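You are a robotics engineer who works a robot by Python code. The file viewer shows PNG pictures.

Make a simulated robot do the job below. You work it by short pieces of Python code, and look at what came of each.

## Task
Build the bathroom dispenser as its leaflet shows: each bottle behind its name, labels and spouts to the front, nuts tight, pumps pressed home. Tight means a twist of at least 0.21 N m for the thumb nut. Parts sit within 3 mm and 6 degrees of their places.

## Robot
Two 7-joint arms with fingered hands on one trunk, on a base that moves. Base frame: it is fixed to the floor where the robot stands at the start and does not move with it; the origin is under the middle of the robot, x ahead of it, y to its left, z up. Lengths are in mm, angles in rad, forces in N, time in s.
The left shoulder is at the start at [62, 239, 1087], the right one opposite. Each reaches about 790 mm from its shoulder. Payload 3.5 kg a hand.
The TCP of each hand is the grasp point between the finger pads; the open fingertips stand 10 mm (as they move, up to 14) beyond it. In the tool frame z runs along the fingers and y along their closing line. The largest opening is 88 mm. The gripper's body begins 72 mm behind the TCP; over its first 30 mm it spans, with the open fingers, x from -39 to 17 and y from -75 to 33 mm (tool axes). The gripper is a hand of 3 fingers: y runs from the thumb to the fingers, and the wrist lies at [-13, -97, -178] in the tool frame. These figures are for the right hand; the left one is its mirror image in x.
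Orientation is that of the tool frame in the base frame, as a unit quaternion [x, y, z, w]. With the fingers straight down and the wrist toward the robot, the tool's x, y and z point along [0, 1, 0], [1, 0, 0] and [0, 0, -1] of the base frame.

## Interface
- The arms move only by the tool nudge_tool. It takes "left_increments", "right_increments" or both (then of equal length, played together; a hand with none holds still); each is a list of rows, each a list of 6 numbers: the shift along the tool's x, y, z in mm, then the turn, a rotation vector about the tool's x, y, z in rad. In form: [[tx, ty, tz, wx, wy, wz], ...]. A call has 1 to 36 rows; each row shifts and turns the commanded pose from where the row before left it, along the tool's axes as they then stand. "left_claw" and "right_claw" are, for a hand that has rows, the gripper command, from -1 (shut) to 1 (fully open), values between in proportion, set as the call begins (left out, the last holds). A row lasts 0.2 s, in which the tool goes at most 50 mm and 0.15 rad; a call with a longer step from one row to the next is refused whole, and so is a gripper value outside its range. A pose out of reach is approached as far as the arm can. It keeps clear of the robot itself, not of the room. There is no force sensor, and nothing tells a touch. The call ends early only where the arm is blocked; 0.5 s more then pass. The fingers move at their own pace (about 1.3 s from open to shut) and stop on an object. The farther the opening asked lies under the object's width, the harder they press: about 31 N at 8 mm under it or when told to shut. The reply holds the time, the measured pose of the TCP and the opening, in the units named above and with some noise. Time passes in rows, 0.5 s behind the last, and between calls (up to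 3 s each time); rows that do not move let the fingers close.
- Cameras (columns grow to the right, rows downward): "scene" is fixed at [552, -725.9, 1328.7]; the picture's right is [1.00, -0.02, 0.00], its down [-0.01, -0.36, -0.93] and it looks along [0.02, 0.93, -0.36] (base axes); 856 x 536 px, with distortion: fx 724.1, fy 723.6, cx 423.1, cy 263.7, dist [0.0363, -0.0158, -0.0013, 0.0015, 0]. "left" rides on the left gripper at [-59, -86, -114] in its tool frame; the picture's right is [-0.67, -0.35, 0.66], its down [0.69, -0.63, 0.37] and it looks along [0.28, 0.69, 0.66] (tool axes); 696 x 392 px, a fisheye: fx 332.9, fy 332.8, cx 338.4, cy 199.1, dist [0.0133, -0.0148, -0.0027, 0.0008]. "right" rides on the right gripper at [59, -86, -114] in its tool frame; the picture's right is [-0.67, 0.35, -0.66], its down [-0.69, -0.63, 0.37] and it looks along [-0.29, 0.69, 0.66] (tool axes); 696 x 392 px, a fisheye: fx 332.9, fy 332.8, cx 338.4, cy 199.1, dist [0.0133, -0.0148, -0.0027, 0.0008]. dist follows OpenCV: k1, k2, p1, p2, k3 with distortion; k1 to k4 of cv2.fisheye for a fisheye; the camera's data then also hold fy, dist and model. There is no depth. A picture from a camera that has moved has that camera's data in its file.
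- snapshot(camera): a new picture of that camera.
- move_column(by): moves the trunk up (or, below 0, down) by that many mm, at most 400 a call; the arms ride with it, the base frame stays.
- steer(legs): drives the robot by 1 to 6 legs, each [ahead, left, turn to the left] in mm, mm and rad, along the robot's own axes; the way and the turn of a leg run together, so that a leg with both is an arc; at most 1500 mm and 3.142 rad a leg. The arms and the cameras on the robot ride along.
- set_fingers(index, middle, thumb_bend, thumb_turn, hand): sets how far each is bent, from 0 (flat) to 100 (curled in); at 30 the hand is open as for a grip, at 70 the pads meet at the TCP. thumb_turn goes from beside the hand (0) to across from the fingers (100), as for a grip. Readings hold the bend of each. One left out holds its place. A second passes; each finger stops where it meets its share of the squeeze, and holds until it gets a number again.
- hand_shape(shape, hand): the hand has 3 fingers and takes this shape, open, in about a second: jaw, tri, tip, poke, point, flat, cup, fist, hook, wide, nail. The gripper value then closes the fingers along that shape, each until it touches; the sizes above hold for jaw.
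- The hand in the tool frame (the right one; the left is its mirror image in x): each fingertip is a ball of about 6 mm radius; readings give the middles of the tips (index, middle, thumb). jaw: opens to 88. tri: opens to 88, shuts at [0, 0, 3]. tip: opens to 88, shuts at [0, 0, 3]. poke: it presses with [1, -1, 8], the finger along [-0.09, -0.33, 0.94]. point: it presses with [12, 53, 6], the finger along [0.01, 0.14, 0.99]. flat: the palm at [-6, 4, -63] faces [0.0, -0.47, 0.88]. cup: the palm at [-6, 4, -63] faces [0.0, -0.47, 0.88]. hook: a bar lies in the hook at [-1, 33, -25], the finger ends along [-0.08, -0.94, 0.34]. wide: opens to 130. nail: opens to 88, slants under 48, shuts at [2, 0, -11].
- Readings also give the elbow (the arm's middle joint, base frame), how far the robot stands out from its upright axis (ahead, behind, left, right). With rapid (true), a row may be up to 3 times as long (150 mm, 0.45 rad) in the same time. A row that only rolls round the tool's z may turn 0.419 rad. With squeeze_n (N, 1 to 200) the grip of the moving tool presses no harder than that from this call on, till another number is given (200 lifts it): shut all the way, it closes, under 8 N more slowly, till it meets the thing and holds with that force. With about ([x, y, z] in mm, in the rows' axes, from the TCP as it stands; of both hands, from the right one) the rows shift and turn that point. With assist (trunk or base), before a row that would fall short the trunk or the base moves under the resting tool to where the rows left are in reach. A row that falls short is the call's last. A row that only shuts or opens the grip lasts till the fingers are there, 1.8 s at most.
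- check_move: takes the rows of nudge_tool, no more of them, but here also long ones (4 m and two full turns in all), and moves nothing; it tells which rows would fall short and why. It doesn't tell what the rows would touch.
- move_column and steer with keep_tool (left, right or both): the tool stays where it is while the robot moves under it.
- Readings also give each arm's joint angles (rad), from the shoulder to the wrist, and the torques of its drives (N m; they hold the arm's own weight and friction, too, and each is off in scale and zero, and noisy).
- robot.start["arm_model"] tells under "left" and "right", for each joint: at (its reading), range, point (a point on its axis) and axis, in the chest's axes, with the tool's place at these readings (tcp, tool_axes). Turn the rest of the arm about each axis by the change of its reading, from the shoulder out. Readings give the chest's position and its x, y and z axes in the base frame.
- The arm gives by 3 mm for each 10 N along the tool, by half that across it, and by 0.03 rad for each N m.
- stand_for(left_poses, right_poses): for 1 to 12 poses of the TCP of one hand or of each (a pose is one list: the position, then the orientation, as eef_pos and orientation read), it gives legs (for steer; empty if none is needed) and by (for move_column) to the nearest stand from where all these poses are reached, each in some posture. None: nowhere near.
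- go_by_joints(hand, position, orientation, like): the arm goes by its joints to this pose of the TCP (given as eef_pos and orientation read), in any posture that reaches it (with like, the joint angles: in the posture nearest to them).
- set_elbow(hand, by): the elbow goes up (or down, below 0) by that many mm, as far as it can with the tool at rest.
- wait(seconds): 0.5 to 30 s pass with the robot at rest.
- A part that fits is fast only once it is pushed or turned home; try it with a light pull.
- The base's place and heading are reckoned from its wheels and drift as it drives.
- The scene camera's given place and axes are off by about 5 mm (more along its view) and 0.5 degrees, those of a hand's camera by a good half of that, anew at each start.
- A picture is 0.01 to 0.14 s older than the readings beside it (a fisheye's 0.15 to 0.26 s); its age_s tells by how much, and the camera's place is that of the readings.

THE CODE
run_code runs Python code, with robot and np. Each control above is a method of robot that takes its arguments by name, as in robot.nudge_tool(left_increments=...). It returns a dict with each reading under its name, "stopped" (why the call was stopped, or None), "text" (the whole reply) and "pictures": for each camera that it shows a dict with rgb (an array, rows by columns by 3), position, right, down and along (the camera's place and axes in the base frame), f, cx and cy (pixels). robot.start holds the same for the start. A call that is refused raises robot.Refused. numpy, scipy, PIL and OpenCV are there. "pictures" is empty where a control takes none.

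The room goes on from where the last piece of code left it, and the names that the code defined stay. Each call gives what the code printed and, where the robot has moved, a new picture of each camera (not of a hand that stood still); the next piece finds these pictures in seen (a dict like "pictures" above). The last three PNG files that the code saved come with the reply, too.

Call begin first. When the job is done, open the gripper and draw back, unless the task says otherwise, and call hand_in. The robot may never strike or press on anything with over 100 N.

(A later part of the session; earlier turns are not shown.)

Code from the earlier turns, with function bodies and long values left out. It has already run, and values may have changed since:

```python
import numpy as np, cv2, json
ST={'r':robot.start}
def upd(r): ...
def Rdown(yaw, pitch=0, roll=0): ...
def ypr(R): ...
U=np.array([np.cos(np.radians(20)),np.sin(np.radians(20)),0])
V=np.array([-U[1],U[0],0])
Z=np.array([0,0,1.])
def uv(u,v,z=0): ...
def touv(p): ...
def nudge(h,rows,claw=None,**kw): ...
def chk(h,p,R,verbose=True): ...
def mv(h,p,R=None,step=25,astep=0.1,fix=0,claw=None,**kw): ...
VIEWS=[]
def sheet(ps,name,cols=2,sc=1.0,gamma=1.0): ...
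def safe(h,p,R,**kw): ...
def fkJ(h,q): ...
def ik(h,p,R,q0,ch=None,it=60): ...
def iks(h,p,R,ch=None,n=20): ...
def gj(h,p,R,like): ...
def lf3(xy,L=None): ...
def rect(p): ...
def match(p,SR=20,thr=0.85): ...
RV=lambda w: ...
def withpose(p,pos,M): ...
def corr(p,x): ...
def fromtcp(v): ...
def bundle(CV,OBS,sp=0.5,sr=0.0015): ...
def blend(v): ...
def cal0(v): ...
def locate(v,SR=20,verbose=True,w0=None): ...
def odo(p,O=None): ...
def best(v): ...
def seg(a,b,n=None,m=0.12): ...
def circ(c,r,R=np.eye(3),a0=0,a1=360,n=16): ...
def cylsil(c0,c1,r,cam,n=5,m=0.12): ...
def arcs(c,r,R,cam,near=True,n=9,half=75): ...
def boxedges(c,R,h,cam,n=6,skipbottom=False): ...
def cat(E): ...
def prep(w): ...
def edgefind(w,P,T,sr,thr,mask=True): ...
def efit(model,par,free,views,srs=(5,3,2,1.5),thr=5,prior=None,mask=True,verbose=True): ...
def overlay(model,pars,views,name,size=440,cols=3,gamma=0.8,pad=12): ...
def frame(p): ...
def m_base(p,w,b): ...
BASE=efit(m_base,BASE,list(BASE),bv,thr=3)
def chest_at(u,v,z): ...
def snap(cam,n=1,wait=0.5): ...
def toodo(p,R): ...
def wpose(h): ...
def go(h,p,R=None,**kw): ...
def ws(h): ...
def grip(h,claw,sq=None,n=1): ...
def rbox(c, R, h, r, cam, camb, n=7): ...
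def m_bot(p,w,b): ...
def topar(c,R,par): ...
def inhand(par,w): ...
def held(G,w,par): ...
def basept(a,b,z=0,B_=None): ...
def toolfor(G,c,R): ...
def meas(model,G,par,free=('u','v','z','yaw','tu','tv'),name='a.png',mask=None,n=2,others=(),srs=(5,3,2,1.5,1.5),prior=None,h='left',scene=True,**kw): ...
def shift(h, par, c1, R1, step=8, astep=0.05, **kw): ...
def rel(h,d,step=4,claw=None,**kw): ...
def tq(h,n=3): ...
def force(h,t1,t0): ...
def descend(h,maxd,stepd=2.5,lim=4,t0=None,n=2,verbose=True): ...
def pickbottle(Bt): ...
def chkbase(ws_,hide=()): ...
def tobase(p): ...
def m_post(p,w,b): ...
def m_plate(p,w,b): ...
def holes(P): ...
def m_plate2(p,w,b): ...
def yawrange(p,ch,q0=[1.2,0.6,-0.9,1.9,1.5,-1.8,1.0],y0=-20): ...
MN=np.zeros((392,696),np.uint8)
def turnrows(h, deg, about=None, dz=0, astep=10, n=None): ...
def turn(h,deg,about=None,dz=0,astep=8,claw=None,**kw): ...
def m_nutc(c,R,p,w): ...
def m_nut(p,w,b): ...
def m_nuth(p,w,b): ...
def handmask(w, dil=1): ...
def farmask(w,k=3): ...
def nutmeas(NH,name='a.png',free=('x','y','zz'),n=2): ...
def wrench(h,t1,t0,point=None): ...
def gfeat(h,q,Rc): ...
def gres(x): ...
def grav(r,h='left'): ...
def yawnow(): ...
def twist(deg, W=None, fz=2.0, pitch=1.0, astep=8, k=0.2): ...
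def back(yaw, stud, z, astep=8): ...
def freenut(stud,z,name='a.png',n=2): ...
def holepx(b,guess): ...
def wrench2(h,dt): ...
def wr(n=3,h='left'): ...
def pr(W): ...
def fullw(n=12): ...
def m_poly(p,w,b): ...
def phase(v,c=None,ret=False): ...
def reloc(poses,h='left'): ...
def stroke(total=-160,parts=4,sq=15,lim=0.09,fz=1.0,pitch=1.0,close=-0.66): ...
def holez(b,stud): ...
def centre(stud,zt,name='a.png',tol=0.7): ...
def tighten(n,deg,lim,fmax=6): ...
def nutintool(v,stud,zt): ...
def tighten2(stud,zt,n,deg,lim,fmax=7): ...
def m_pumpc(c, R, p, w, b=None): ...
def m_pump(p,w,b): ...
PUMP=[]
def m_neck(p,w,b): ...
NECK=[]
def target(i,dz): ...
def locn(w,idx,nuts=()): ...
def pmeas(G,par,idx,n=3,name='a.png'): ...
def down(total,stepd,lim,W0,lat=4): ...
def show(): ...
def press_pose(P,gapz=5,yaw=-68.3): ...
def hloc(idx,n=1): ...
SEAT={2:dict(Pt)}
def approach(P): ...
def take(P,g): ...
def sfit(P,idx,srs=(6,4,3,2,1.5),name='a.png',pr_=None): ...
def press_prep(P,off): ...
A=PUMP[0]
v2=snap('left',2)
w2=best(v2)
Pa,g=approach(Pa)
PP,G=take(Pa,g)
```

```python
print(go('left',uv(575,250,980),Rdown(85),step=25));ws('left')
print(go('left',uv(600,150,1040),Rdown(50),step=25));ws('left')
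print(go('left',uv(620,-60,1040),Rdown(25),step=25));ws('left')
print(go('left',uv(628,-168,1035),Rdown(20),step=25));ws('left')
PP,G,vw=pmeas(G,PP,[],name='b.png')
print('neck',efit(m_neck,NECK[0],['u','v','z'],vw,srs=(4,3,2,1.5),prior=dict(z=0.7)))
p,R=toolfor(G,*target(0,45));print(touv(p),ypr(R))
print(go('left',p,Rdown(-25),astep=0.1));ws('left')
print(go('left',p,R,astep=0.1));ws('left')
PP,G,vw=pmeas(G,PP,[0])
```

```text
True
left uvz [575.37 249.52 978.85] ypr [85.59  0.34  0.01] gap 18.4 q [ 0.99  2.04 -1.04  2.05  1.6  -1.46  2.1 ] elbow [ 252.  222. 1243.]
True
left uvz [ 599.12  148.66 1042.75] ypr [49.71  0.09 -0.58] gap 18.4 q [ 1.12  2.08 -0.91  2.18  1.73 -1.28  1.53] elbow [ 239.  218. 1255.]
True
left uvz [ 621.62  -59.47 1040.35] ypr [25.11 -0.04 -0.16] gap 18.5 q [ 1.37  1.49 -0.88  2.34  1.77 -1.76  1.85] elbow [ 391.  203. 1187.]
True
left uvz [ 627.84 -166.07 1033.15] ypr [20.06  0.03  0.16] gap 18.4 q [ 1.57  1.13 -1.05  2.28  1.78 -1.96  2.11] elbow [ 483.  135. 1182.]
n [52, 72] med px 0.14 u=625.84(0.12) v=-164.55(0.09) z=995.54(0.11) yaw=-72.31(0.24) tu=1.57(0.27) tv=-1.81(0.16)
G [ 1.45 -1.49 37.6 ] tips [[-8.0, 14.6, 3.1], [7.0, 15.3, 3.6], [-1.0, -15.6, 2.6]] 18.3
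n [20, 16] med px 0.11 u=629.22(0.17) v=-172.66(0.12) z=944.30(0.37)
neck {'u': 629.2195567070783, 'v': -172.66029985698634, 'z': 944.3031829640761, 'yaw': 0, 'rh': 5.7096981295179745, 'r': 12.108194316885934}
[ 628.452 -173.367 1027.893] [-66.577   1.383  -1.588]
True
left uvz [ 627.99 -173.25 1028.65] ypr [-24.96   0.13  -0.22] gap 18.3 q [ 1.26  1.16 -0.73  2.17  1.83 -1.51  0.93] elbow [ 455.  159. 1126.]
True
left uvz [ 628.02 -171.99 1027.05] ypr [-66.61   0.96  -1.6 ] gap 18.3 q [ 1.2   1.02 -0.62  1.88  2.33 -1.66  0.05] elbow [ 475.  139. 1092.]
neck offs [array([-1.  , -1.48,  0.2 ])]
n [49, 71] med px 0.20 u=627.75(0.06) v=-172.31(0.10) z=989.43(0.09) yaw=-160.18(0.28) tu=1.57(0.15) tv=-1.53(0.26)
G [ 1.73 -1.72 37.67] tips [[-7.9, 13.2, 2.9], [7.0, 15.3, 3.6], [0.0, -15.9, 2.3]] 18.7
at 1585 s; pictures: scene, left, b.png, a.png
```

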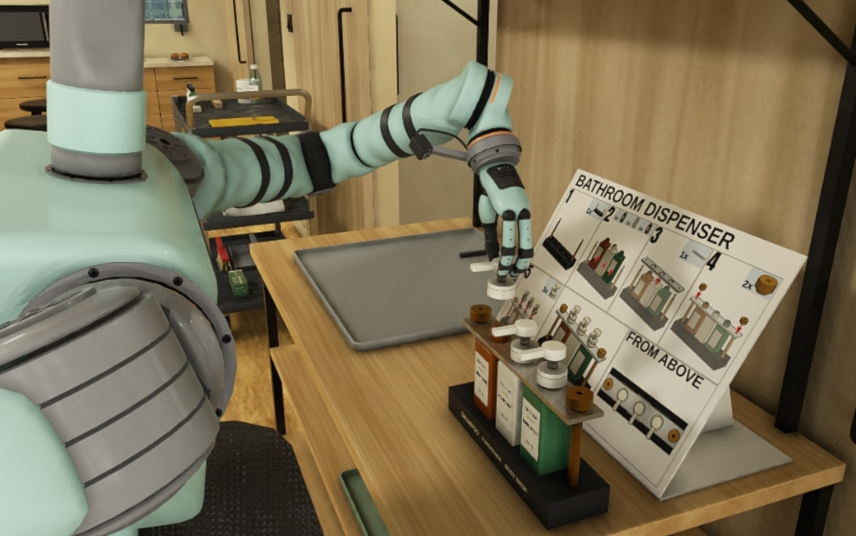

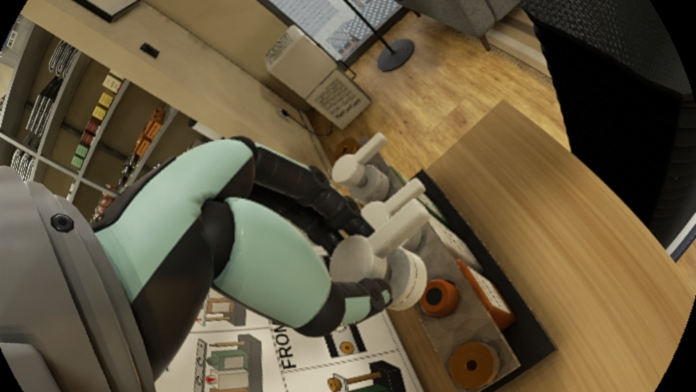

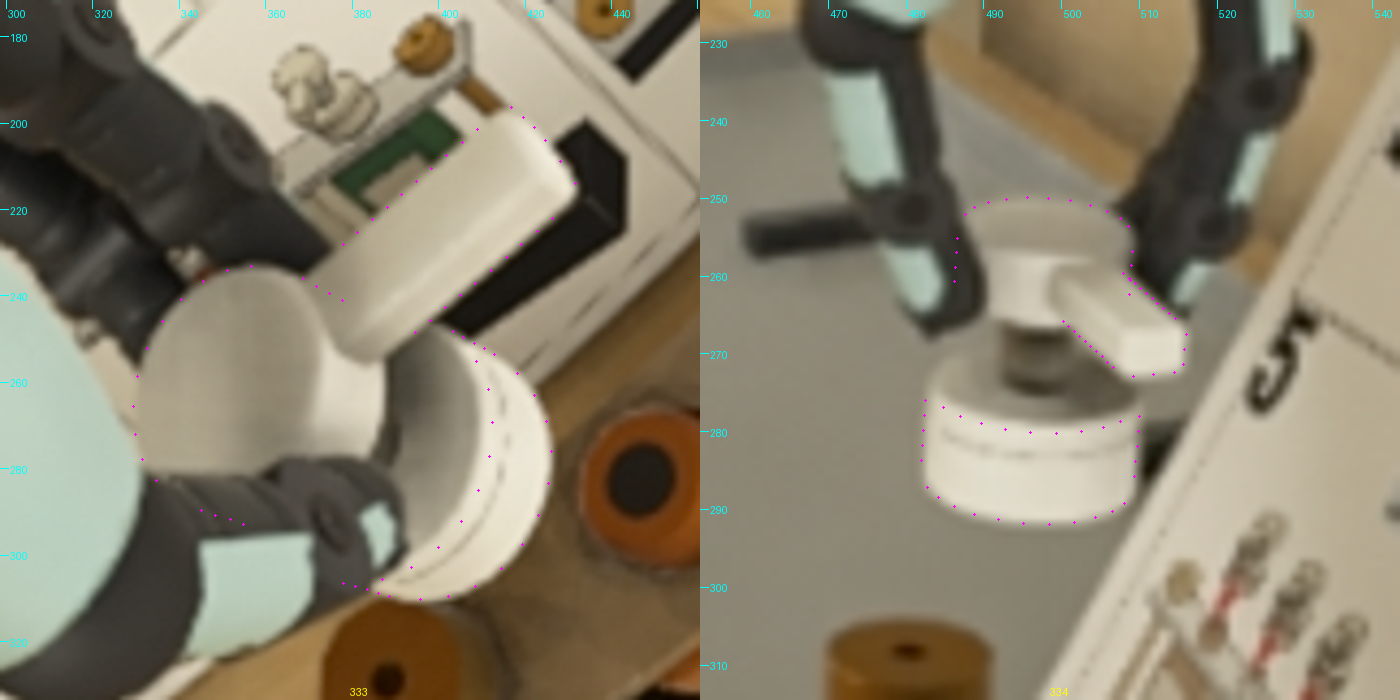

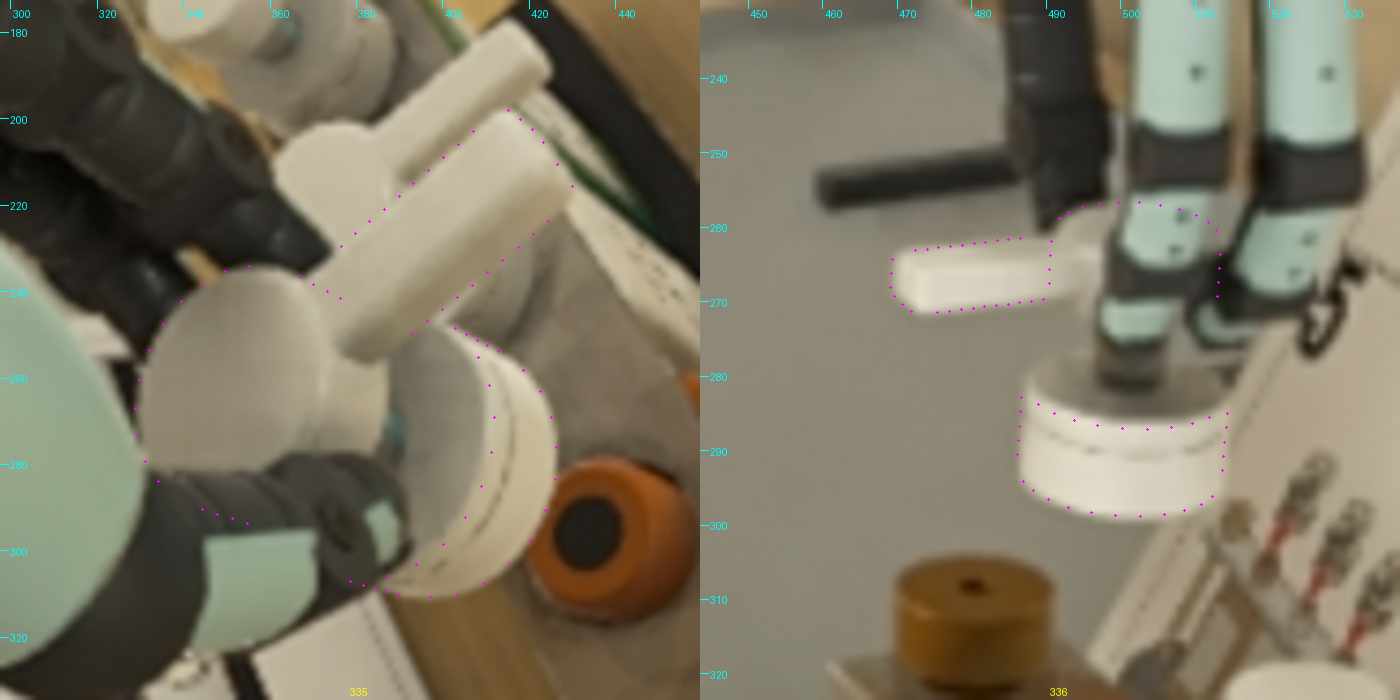

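```python
OFF=uv(-0.8,-1.3,-0.3)
def locn(w,idx,nuts=()):
    D=[]
    for i in idx:
        if i=='f': D.append(OFF);continue
        n=efit(m_neck,NECK[i],['u','v','z'],[w],srs=(6,4,2,1.5),prior=dict(z=0.5),verbose=False);D.append(frame(NECK[i])[0]-frame(n)[0])
    print('neck offs',[touv(d).round(2) for d in D]);d=np.mean(D,0);w=dict(w);w['position']=w['position']+d;w['tcp']=w['tcp']+d;return w
SFy=BASE['yaw']+180
shift('left',dict(PP,tu=PP['tu']*0.6,tv=PP['tv']*0.6),*target(0,5))
PP,G,vw=pmeas(G,PP,['f']);print(NECK[0])
W0=wr(3);pr(W0)
```

```text
asked [  0.43   0.14 -39.2 ] got [  1.26  -1.21 -39.8 ]
neck offs [array([-0.8, -1.3, -0.3])]
n [48, 72] med px 0.19 u=628.71(0.08) v=-173.86(0.10) z=950.46(0.09) yaw=-157.41(0.25) tu=1.15(0.17) tv=0.33(0.26)
G [ 0.5  -2.05 36.34] tips [[-7.5, 13.6, 3.6], [7.2, 14.8, 2.0], [0.0, -15.9, 2.3]] 18.9
{'u': 628.8258777828426, 'v': -172.7597079081599, 'z': 945.2412938220685, 'yaw': 0, 'rh': 5.7096981295179745, 'r': 12.108194316885934}
yaw -64.9 [ 629.4 -173.4  987.2] F [-0.  0. -0.] M [-0.003 -0.005 -0.009] t7 0.009 gap 18.9
at 1591 s; pictures: scene, left, a.png
```

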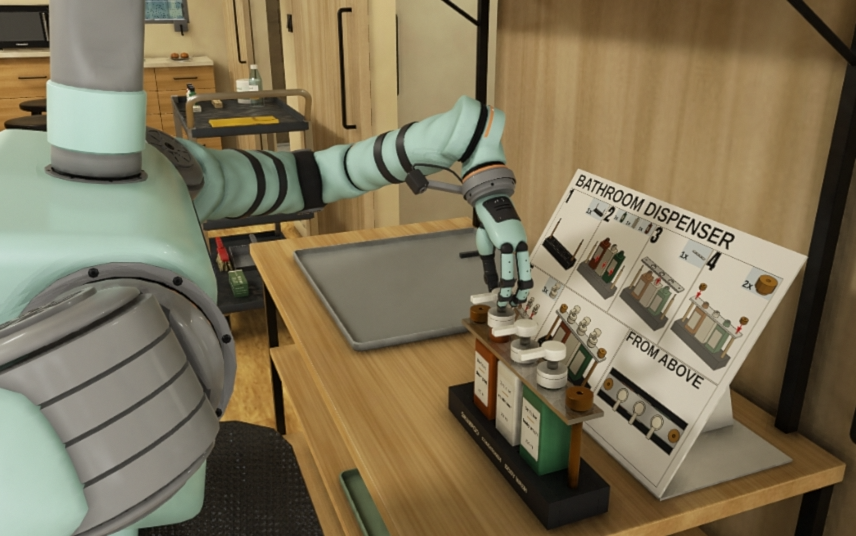

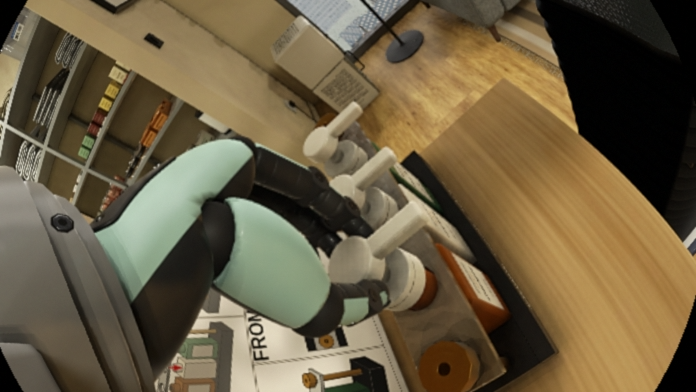

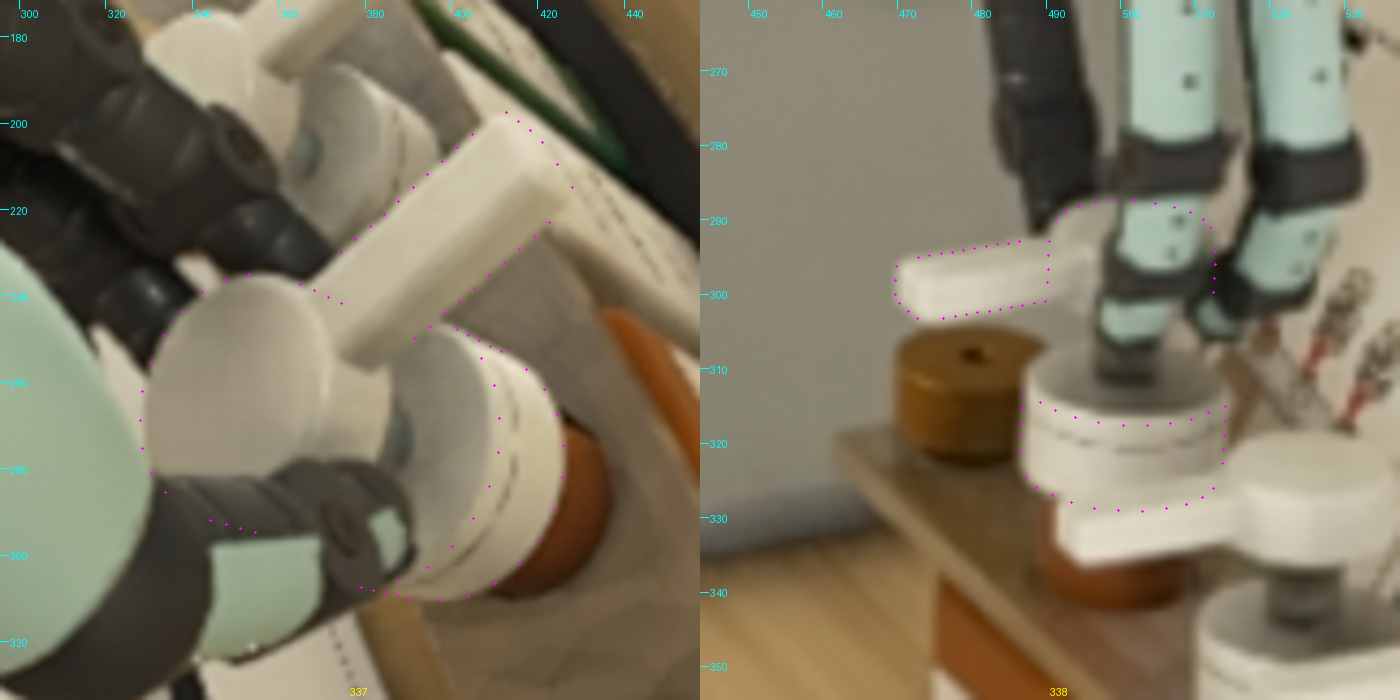

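```python
rel('left',0.2*U+0.7*V-3*Z,step=1.5);show()
W=down(14,2,6.5,W0,lat=3)
PP,G1,vw=pmeas(G,PP,['f'])
```

```text
uvz [ 627.4 -172.5  985.5] F [ 0.2  0.  -0. ] M [-0.02  0.    0.  ] gap 19.3 [[-7.5, 13.6, 3.6], [7.5, 14.7, 3.0], [0.2, -17.1, 1.7]]
cmd 2 uvz [ 628.5 -172.6  982.4] F [-0.  -0.2 -0.1] M [ 0.01 -0.    0.02] gap 19.3
cmd 4 uvz [ 629.6 -171.3  981. ] F [ 0.1 -0.1 -0. ] M [0.   0.   0.02] gap 18.4
cmd 6 uvz [ 628.7 -173.7  979.9] F [-0.2 -0.   1.8] M [0.03 0.   0.01] gap 18.3
cmd 8 uvz [ 628.6 -171.   978.4] F [-0.2  0.4  3.7] M [0.   0.   0.01] gap 18.6
cmd 10 uvz [ 628.5 -171.6  976.7] F [-0.3  0.7  6.2] M [0.01 0.   0.03] gap 18.6
cmd 12 uvz [ 628.2 -171.3  975.7] F [-0.   0.6  8.2] M [0.   0.01 0.  ] gap 18.6
neck offs [array([-0.8, -1.3, -0.3])]
n [47, 68] med px 0.21 u=628.93(0.08) v=-172.85(0.11) z=939.66(0.09) yaw=-157.70(0.32) tu=-1.94(0.18) tv=0.47(0.30)
G [ 1.69 -0.97 35.61] tips [[-8.4, 13.0, 3.4], [8.1, 14.3, 2.6], [0.2, -17.1, 1.7]] 18.5
at 1606 s; pictures: scene, left, a.png
```

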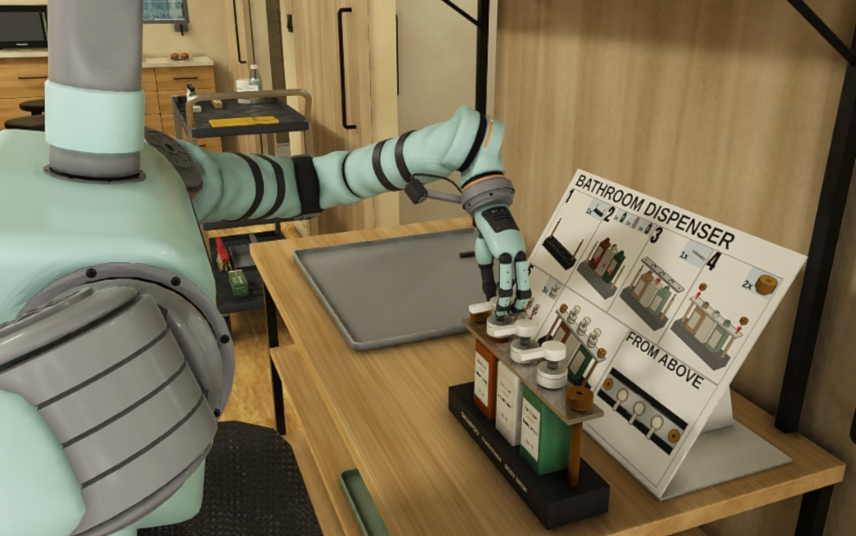

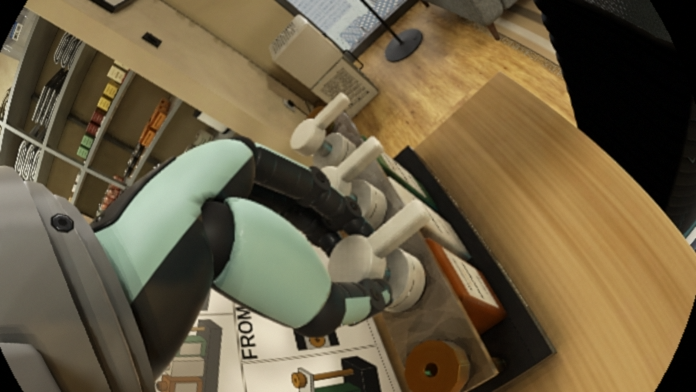

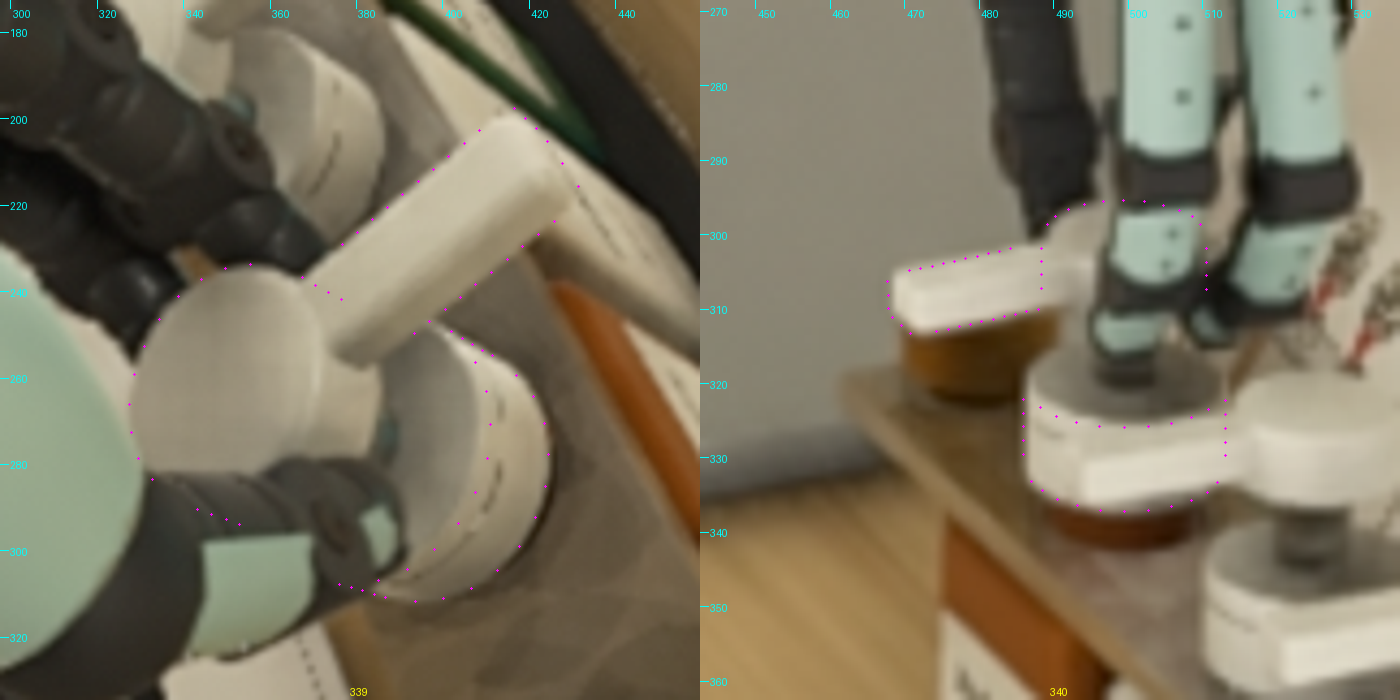

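```python
rel('left',0.9*U-1.2*Z,step=1.5);show()
rel('left',3*Z,step=1.5);show()
grip('left',-0.18,n=1);show()
rel('left',25*Z,step=4);show()
Pt=sfit(dict(PP,z=939,tu=-0.5),['f'],srs=(4,3,2,1.5,1.5))
grip('left',-0.92,sq=200,n=2)
```

```text
uvz [ 628.4 -172.7  975.1] F [-0.6  1.   8.3] M [ 0.01  0.   -0.  ] gap 18.5 [[-8.4, 13.0, 3.4], [8.1, 14.3, 2.6], [0.2, -17.1, 1.7]]
uvz [ 628.9 -172.7  975.5] F [-1.   1.   4.5] M [0.01 0.01 0.03] gap 18.6 [[-8.4, 13.0, 3.4], [8.1, 14.3, 2.6], [0.2, -17.1, 1.7]]
gap 36.6 bend [53.0, 54.0, 52.0, 100.0] tips [[-8.0, 24.2, 2.7], [8.6, 24.5, 2.8], [0.3, -25.1, 2.0]]
uvz [ 629.1 -172.2  974.8] F [-0.1  0.   0.2] M [-0.    0.    0.02] gap 37.4 [[-8.0, 24.2, 2.7], [7.3, 23.6, 3.1], [0.3, -25.1, 2.0]]
uvz [ 630.7 -171.9  999.3] F [ 0.3 -0.   0.3] M [-0.    0.02 -0.01] gap 37.4 [[-8.0, 24.2, 2.7], [7.3, 23.6, 3.1], [0.3, -25.1, 2.0]]
neck offs [array([-0.8, -1.3, -0.3])]
n [57, 67] med px 0.18 u=628.70(0.08) v=-173.55(0.09) z=939.30(0.09) yaw=-157.65(0.27) tu=0.07(0.18) tv=0.26(0.26)
gap 5.5 bend [71.0, 72.0, 67.0, 100.0] tips [[-7.4, 4.3, 1.9], [6.6, 3.3, 1.5], [-1.0, -2.6, -0.5]]
at 1618 s; pictures: scene, left, a.png
```

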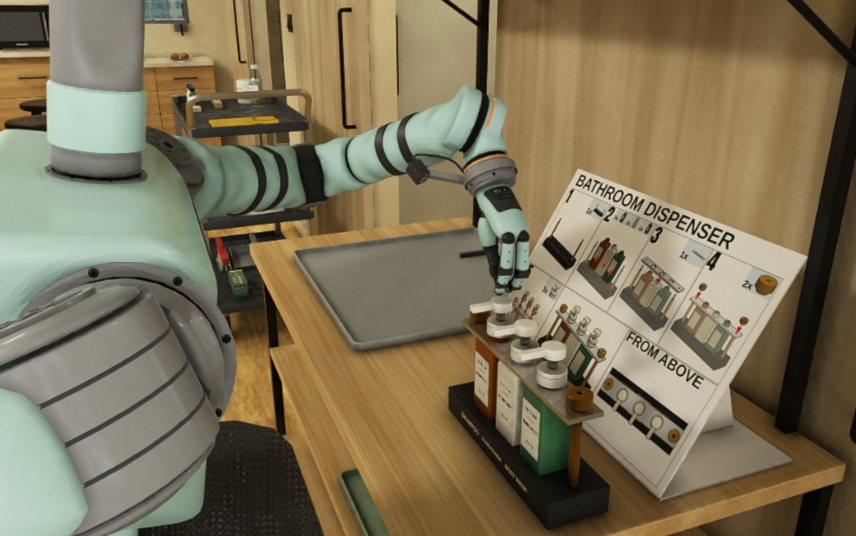

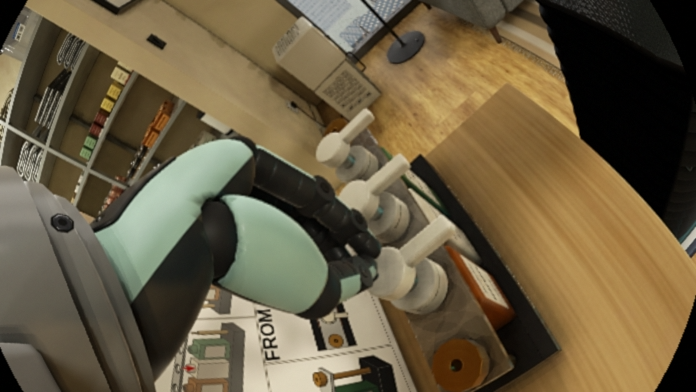

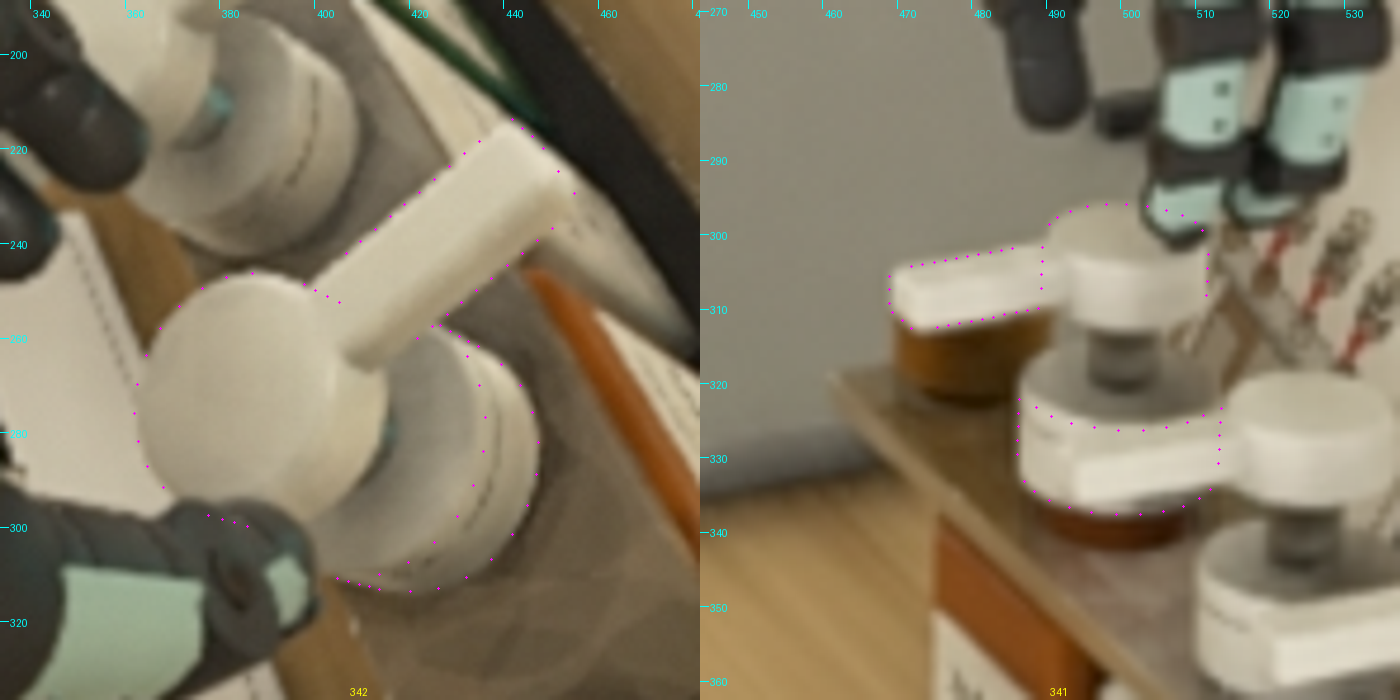

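```python
def press_at(P,c,lim=25,maxd=25,dv=0):
    global W0
    c0,R0_=frame(P);top=c0+R0_@[0,0,42.3];R=Rdown(-68.3);p=top+Z*6+V*dv-R@np.array([c[0],c[1],8.0])-OFF
    go('left',p,R,step=4)
    e=p-np.mean([wpose('left')[0] for _ in [upd(robot.wait(seconds=0.5)) for k in range(1)]],0);print('err',touv(e).round(2))
    W0=wr(3);pr(W0);assert np.linalg.norm(e[:2])<3
    rel('left',np.array([e[0],e[1],0])*0.5-5.0*Z,step=2);show()
    return down(maxd,2.5,lim,W0,lat=4)
W=press_at(Pt,(-0.4,2.7));print(ST['r']['left_fingertips'])
rel('left',28*Z,step=4);show()
Pt=sfit(dict(Pt,z=934.4),['f'],srs=(6,4,3,2,1.5,1.5))
```

```text
err [ 0.59  0.65 -0.46]
yaw -68.4 [ 629.3 -170.   996.4] F [-0.  -0.   0.1] M [ 0.003 -0.002  0.006] t7 -0.006 gap 3.4
uvz [ 629.8 -169.5  992.1] F [ 0.3 -0.4  1.3] M [ 0.01 -0.   -0.01] gap 3.9 [[-7.3, 8.3, 2.6], [6.8, 8.6, 3.0], [0.1, -9.1, 3.1]]
cmd 2.5 uvz [ 628.7 -170.   990.8] F [ 1.2 -0.9  7.3] M [-0.    0.01 -0.03] gap 2.5
cmd 5.0 uvz [ 629.6 -171.6  990.7] F [ 0.7 -0.5 11.3] M [-0.   -0.01 -0.02] gap 2.3
cmd 7.5 uvz [ 627.9 -170.7  988.7] F [ 0.3 -0.7  9.6] M [ 0.   -0.02 -0.  ] gap 3.0
cmd 10.0 uvz [ 628.3 -170.3  986.6] F [ 0.1 -1.3 11.5] M [-0.    0.    0.02] gap 3.5
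cmd 12.5 uvz [ 628.5 -170.   987.6] F [ 1.9 -2.  16.2] M [-0.01  0.02 -0.02] gap 3.1
cmd 15.0 uvz [ 627.9 -169.9  986.2] F [-0.5 -0.  20.2] M [-0.    0.    0.06] gap 5.5
cmd 17.5 uvz [ 627.1 -170.1  984.9] F [-0.2  1.9 24.1] M [-0.   -0.    0.04] gap 5.1
cmd 20.0 uvz [ 626.7 -170.7  984.5] F [ 0.1  1.6 27.7] M [-0.    0.    0.08] gap 7.2
[[-5.9, 3.9, 1.0], [6.1, 4.6, 0.9], [1.3, -9.3, 2.5]]
uvz [ 629.5 -169.  1000.4] F [-0.2  0.2  0.3] M [ 0.   -0.01  0.01] gap 3.4 [[-8.0, 6.7, 2.6], [6.4, 7.8, 2.9], [0.4, -8.0, 3.0]]
neck offs [array([-0.8, -1.3, -0.3])]
n [59, 70] med px 0.20 u=629.17(0.07) v=-172.86(0.10) z=934.04(0.08) yaw=-157.49(0.31) tu=-0.50(0.17) tv=-0.63(0.29)
at 1642 s; pictures: scene, left, a.png
```

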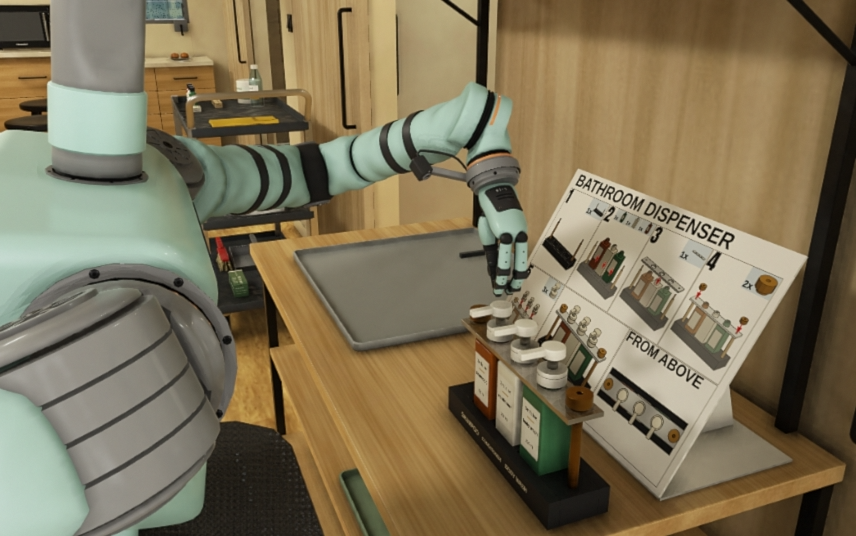

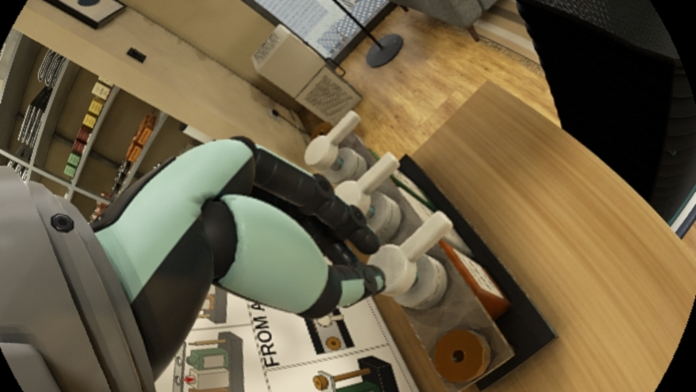

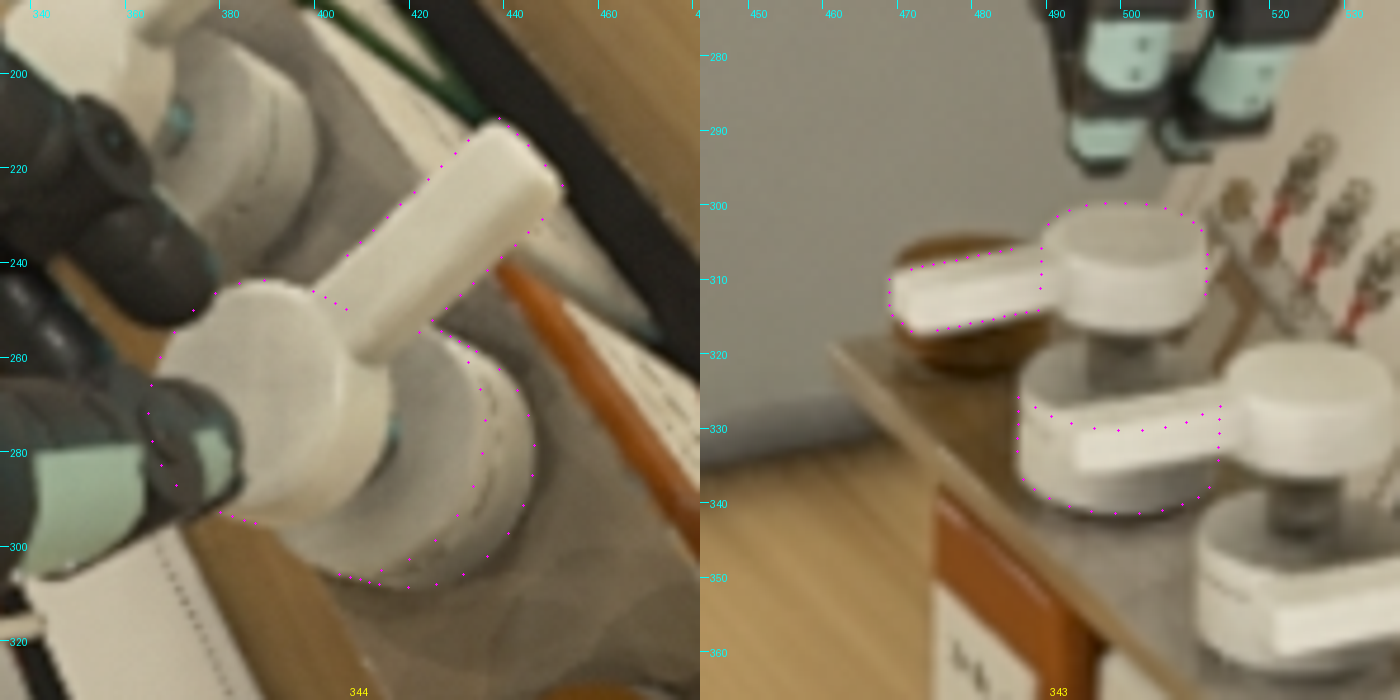

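```python
SEAT[0]=dict(Pt)
print(go('left',uv(631,-230,1002),Rdown(-68.3),step=10))
W=press_at(SEAT[1],(-0.4,1.0),lim=26,dv=-2.5);print(ST['r']['left_fingertips'])
rel('left',28*Z,step=4);show()
Pt=sfit(dict(SEAT[1],tv=1),['f'],srs=(6,4,3,2,1.5,1.5))
```

```text
True
err [-0.1 -1.2 -1. ]
yaw -68.3 [ 632.4 -229.5  991.7] F [-0.   0.   0.2] M [ 0.002 -0.001 -0.006] t7 0.004 gap 3.4
uvz [ 631.8 -229.8  987. ] F [ 0.6 -0.2  3.6] M [-0.01  0.02  0.01] gap 4.3 [[-7.0, 6.7, 2.6], [7.1, 8.9, 2.6], [0.4, -8.0, 3.0]]
cmd 2.5 uvz [ 631.2 -230.7  988.5] F [-0.3  0.1  8.9] M [-0.01  0.01  0.  ] gap 3.2
cmd 5.0 uvz [ 630.6 -230.4  987.5] F [ 0.1 -0.2 14.6] M [ 0.01 -0.01 -0.  ] gap 1.6
cmd 7.5 uvz [ 630.  -230.3  986.7] F [-0.6  0.2 18.2] M [-0. -0.  0.] gap 6.5
cmd 10.0 uvz [ 631.1 -232.8  987.2] F [ 0.8 -4.8 19.4] M [-0.    0.01  0.08] gap 3.5
[[-6.2, 3.9, 2.3], [8.0, 4.5, 1.9], [-0.1, -2.3, 0.6]]
uvz [ 632.7 -229.7 1004.4] F [0.  0.2 0.4] M [0.   0.   0.02] gap 3.7 [[-7.9, 7.7, 2.9], [8.5, 8.5, 2.7], [0.2, -9.0, 2.1]]
neck offs [array([-0.8, -1.3, -0.3])]
n [61, 61] med px 0.17 u=631.71(0.08) v=-230.62(0.10) z=933.85(0.08) yaw=-160.79(0.28) tu=-0.31(0.16) tv=0.34(0.25)
at 1660 s; pictures: scene, left, a.png
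```

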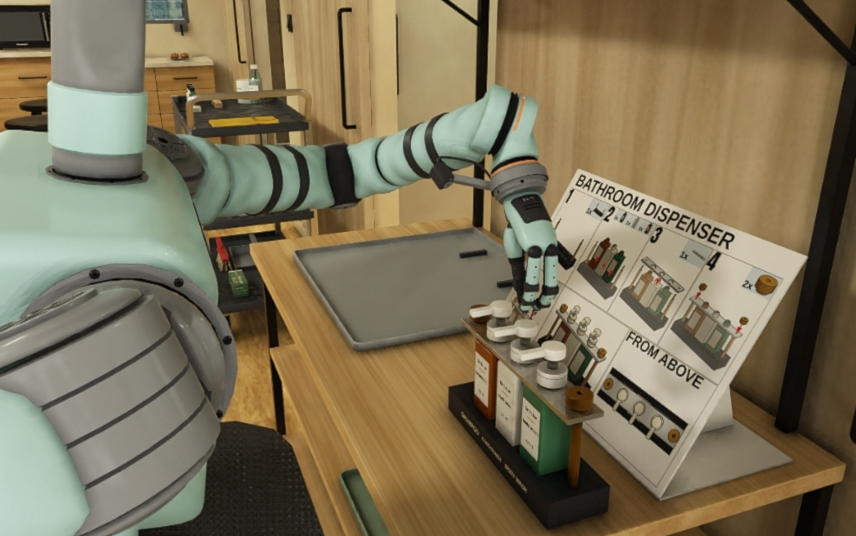

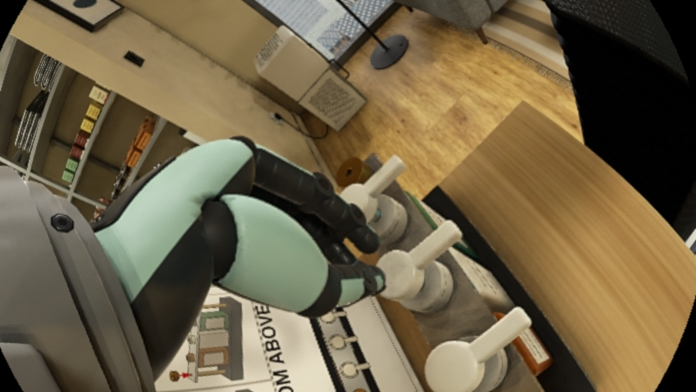

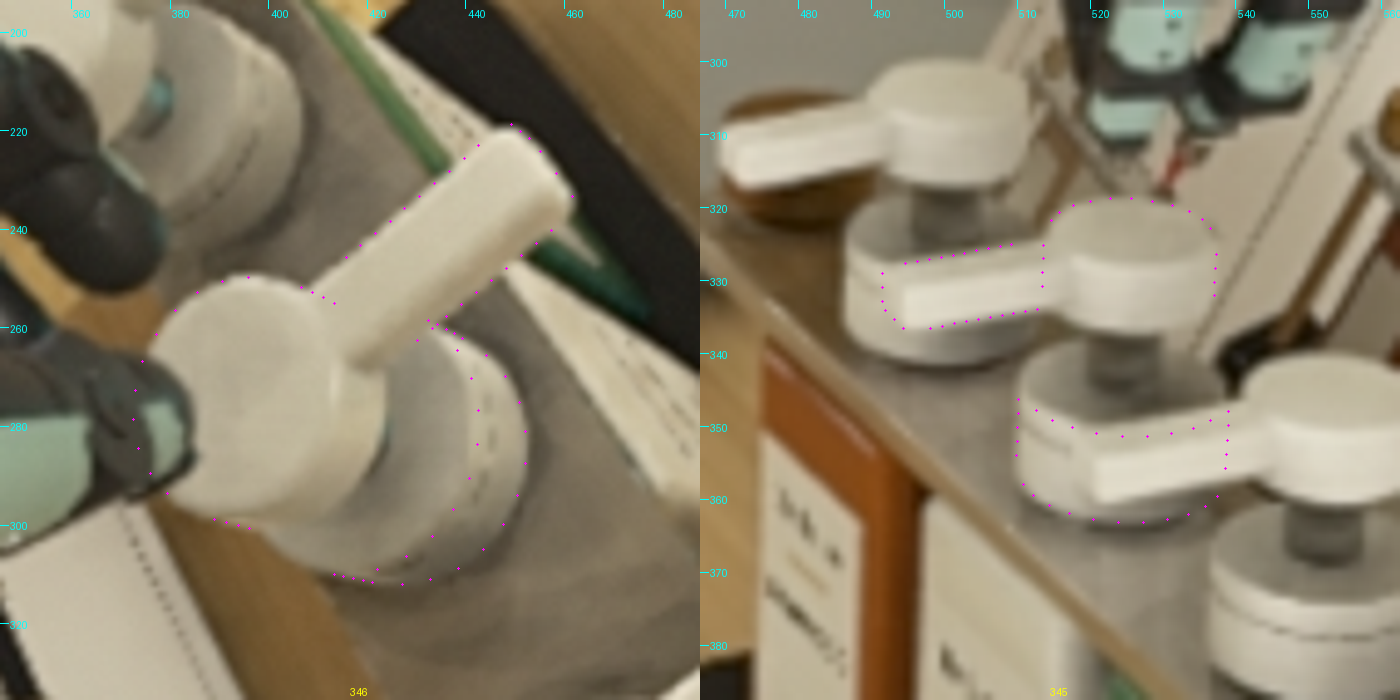

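```python
SEAT[1]=dict(Pt)
grip('left',-0.15,sq=15)
R=Rdown(-69.5);p=frame(Pt)[0]-R@np.array([0.6,-0.5,39.0])-OFF
print(go('left',p+Z*20,R,step=4))
w=hloc(['f'],2);P=efit(m_pump,Pt,['u','v','z','yaw'],[w],srs=(5,3,2,1.5),prior=dict(z=0.5));g=inhand(P,w)[0];print(g.round(2))
assert abs(g[0])<3 and abs(g[1])<3
d=g-np.array([0.6,-0.5,39.0]);nudge('left',[list(d/5)+[0,0,0]]*5);W0=wr(3);pr(W0)
w=hloc(['f'],2);P=efit(m_pump,Pt,['u','v','z','yaw'],[w],srs=(5,3,2,1.5),prior=dict(z=0.5));g=inhand(P,w)[0];print(g.round(2))
overlay(m_pump,P,[w],'a.png',size=600,pad=40,cols=1)
```

```text
gap 34.4 bend [53.0, 53.0, 54.0, 100.0] tips [[-7.2, 23.8, 3.3], [7.2, 23.7, 3.4], [0.2, -24.7, 2.7]]
True
neck offs [array([-0.8, -1.3, -0.3])]
n [58] med px 0.16 u=630.72(0.09) v=-230.81(0.16) z=934.01(0.27) yaw=-160.68(0.18)
[ 1.55  0.41 58.14]
yaw -69.1 [ 632.5 -230.3  974.9] F [-0.  -0.3 -0.2] M [ 0.011 -0.012  0.004] t7 0.000 gap 34.4
neck offs [array([-0.8, -1.3, -0.3])]
n [53] med px 0.13 u=631.84(0.09) v=-230.67(0.17) z=933.91(0.26) yaw=-160.39(0.19)
[ 0.35 -1.1  40.64]
at 1667 s; pictures: scene, left, a.png
```

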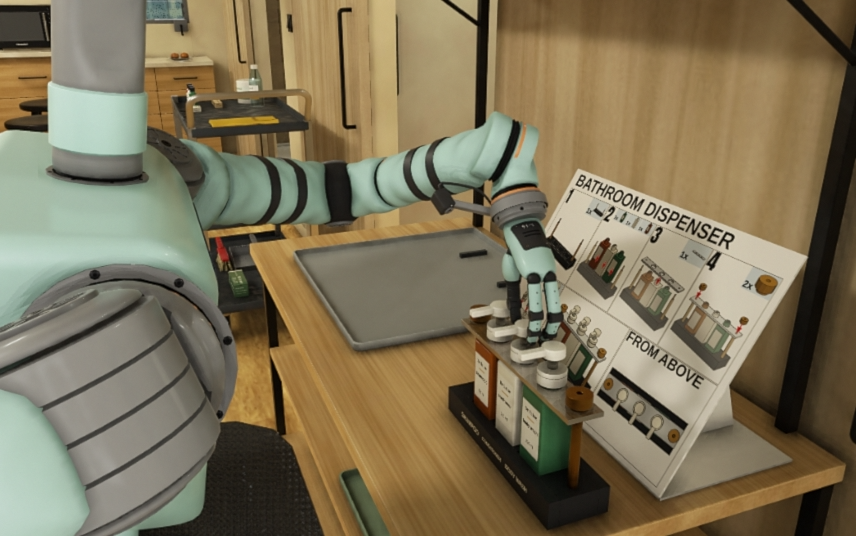

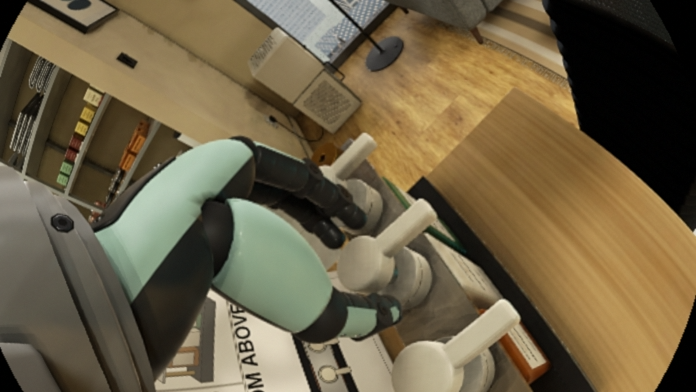

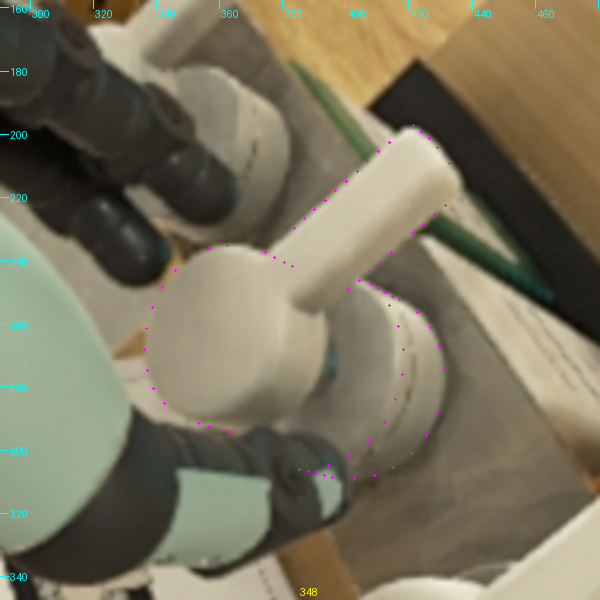

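```python
nudge('left',[[0,0,2.0,0,0,0]])
grip('left',-0.7,sq=15,n=2);W=show()
up=0
for k in range(5):
    rel('left',1.5*Z,step=1.5);up+=1.5;W=show()
    if W[2]<-3.8 or np.hypot(W[0],W[1])>4: break
print('up',up)
P=sfit(Pt,['f'],srs=(4,3,2,1.5,1.5))
```

```text
gap 18.6 bend [62.0, 63.0, 59.0, 100.0] tips [[-6.1, 13.6, 4.3], [7.7, 13.6, 3.9], [-0.7, -17.9, 1.5]]
uvz [ 633.3 -230.1  972.4] F [-0.2 -0.2  0.9] M [-0.01  0.01  0.02] gap 18.3 [[-6.1, 13.6, 4.3], [7.7, 13.6, 3.9], [-0.7, -17.9, 1.5]]
uvz [ 631.5 -230.4  973.5] F [-0.   0.1 -2.3] M [-0.01  0.01 -0.  ] gap 17.4 [[-8.1, 14.1, 4.1], [6.7, 14.5, 2.5], [1.0, -17.1, 1.8]]
uvz [ 632.4 -231.3  972.6] F [-0.3  0.5 -4.3] M [-0.02  0.01 -0.  ] gap 17.4 [[-8.6, 14.1, 4.2], [6.7, 14.5, 2.5], [-0.1, -16.9, 2.0]]
up 3.0
neck offs [array([-0.8, -1.3, -0.3])]
n [56, 61] med px 0.17 u=630.48(0.07) v=-231.10(0.13) z=934.75(0.08) yaw=-162.04(0.25) tu=-0.16(0.15) tv=0.24(0.29)
at 1674 s; pictures: scene, left, a.png
```

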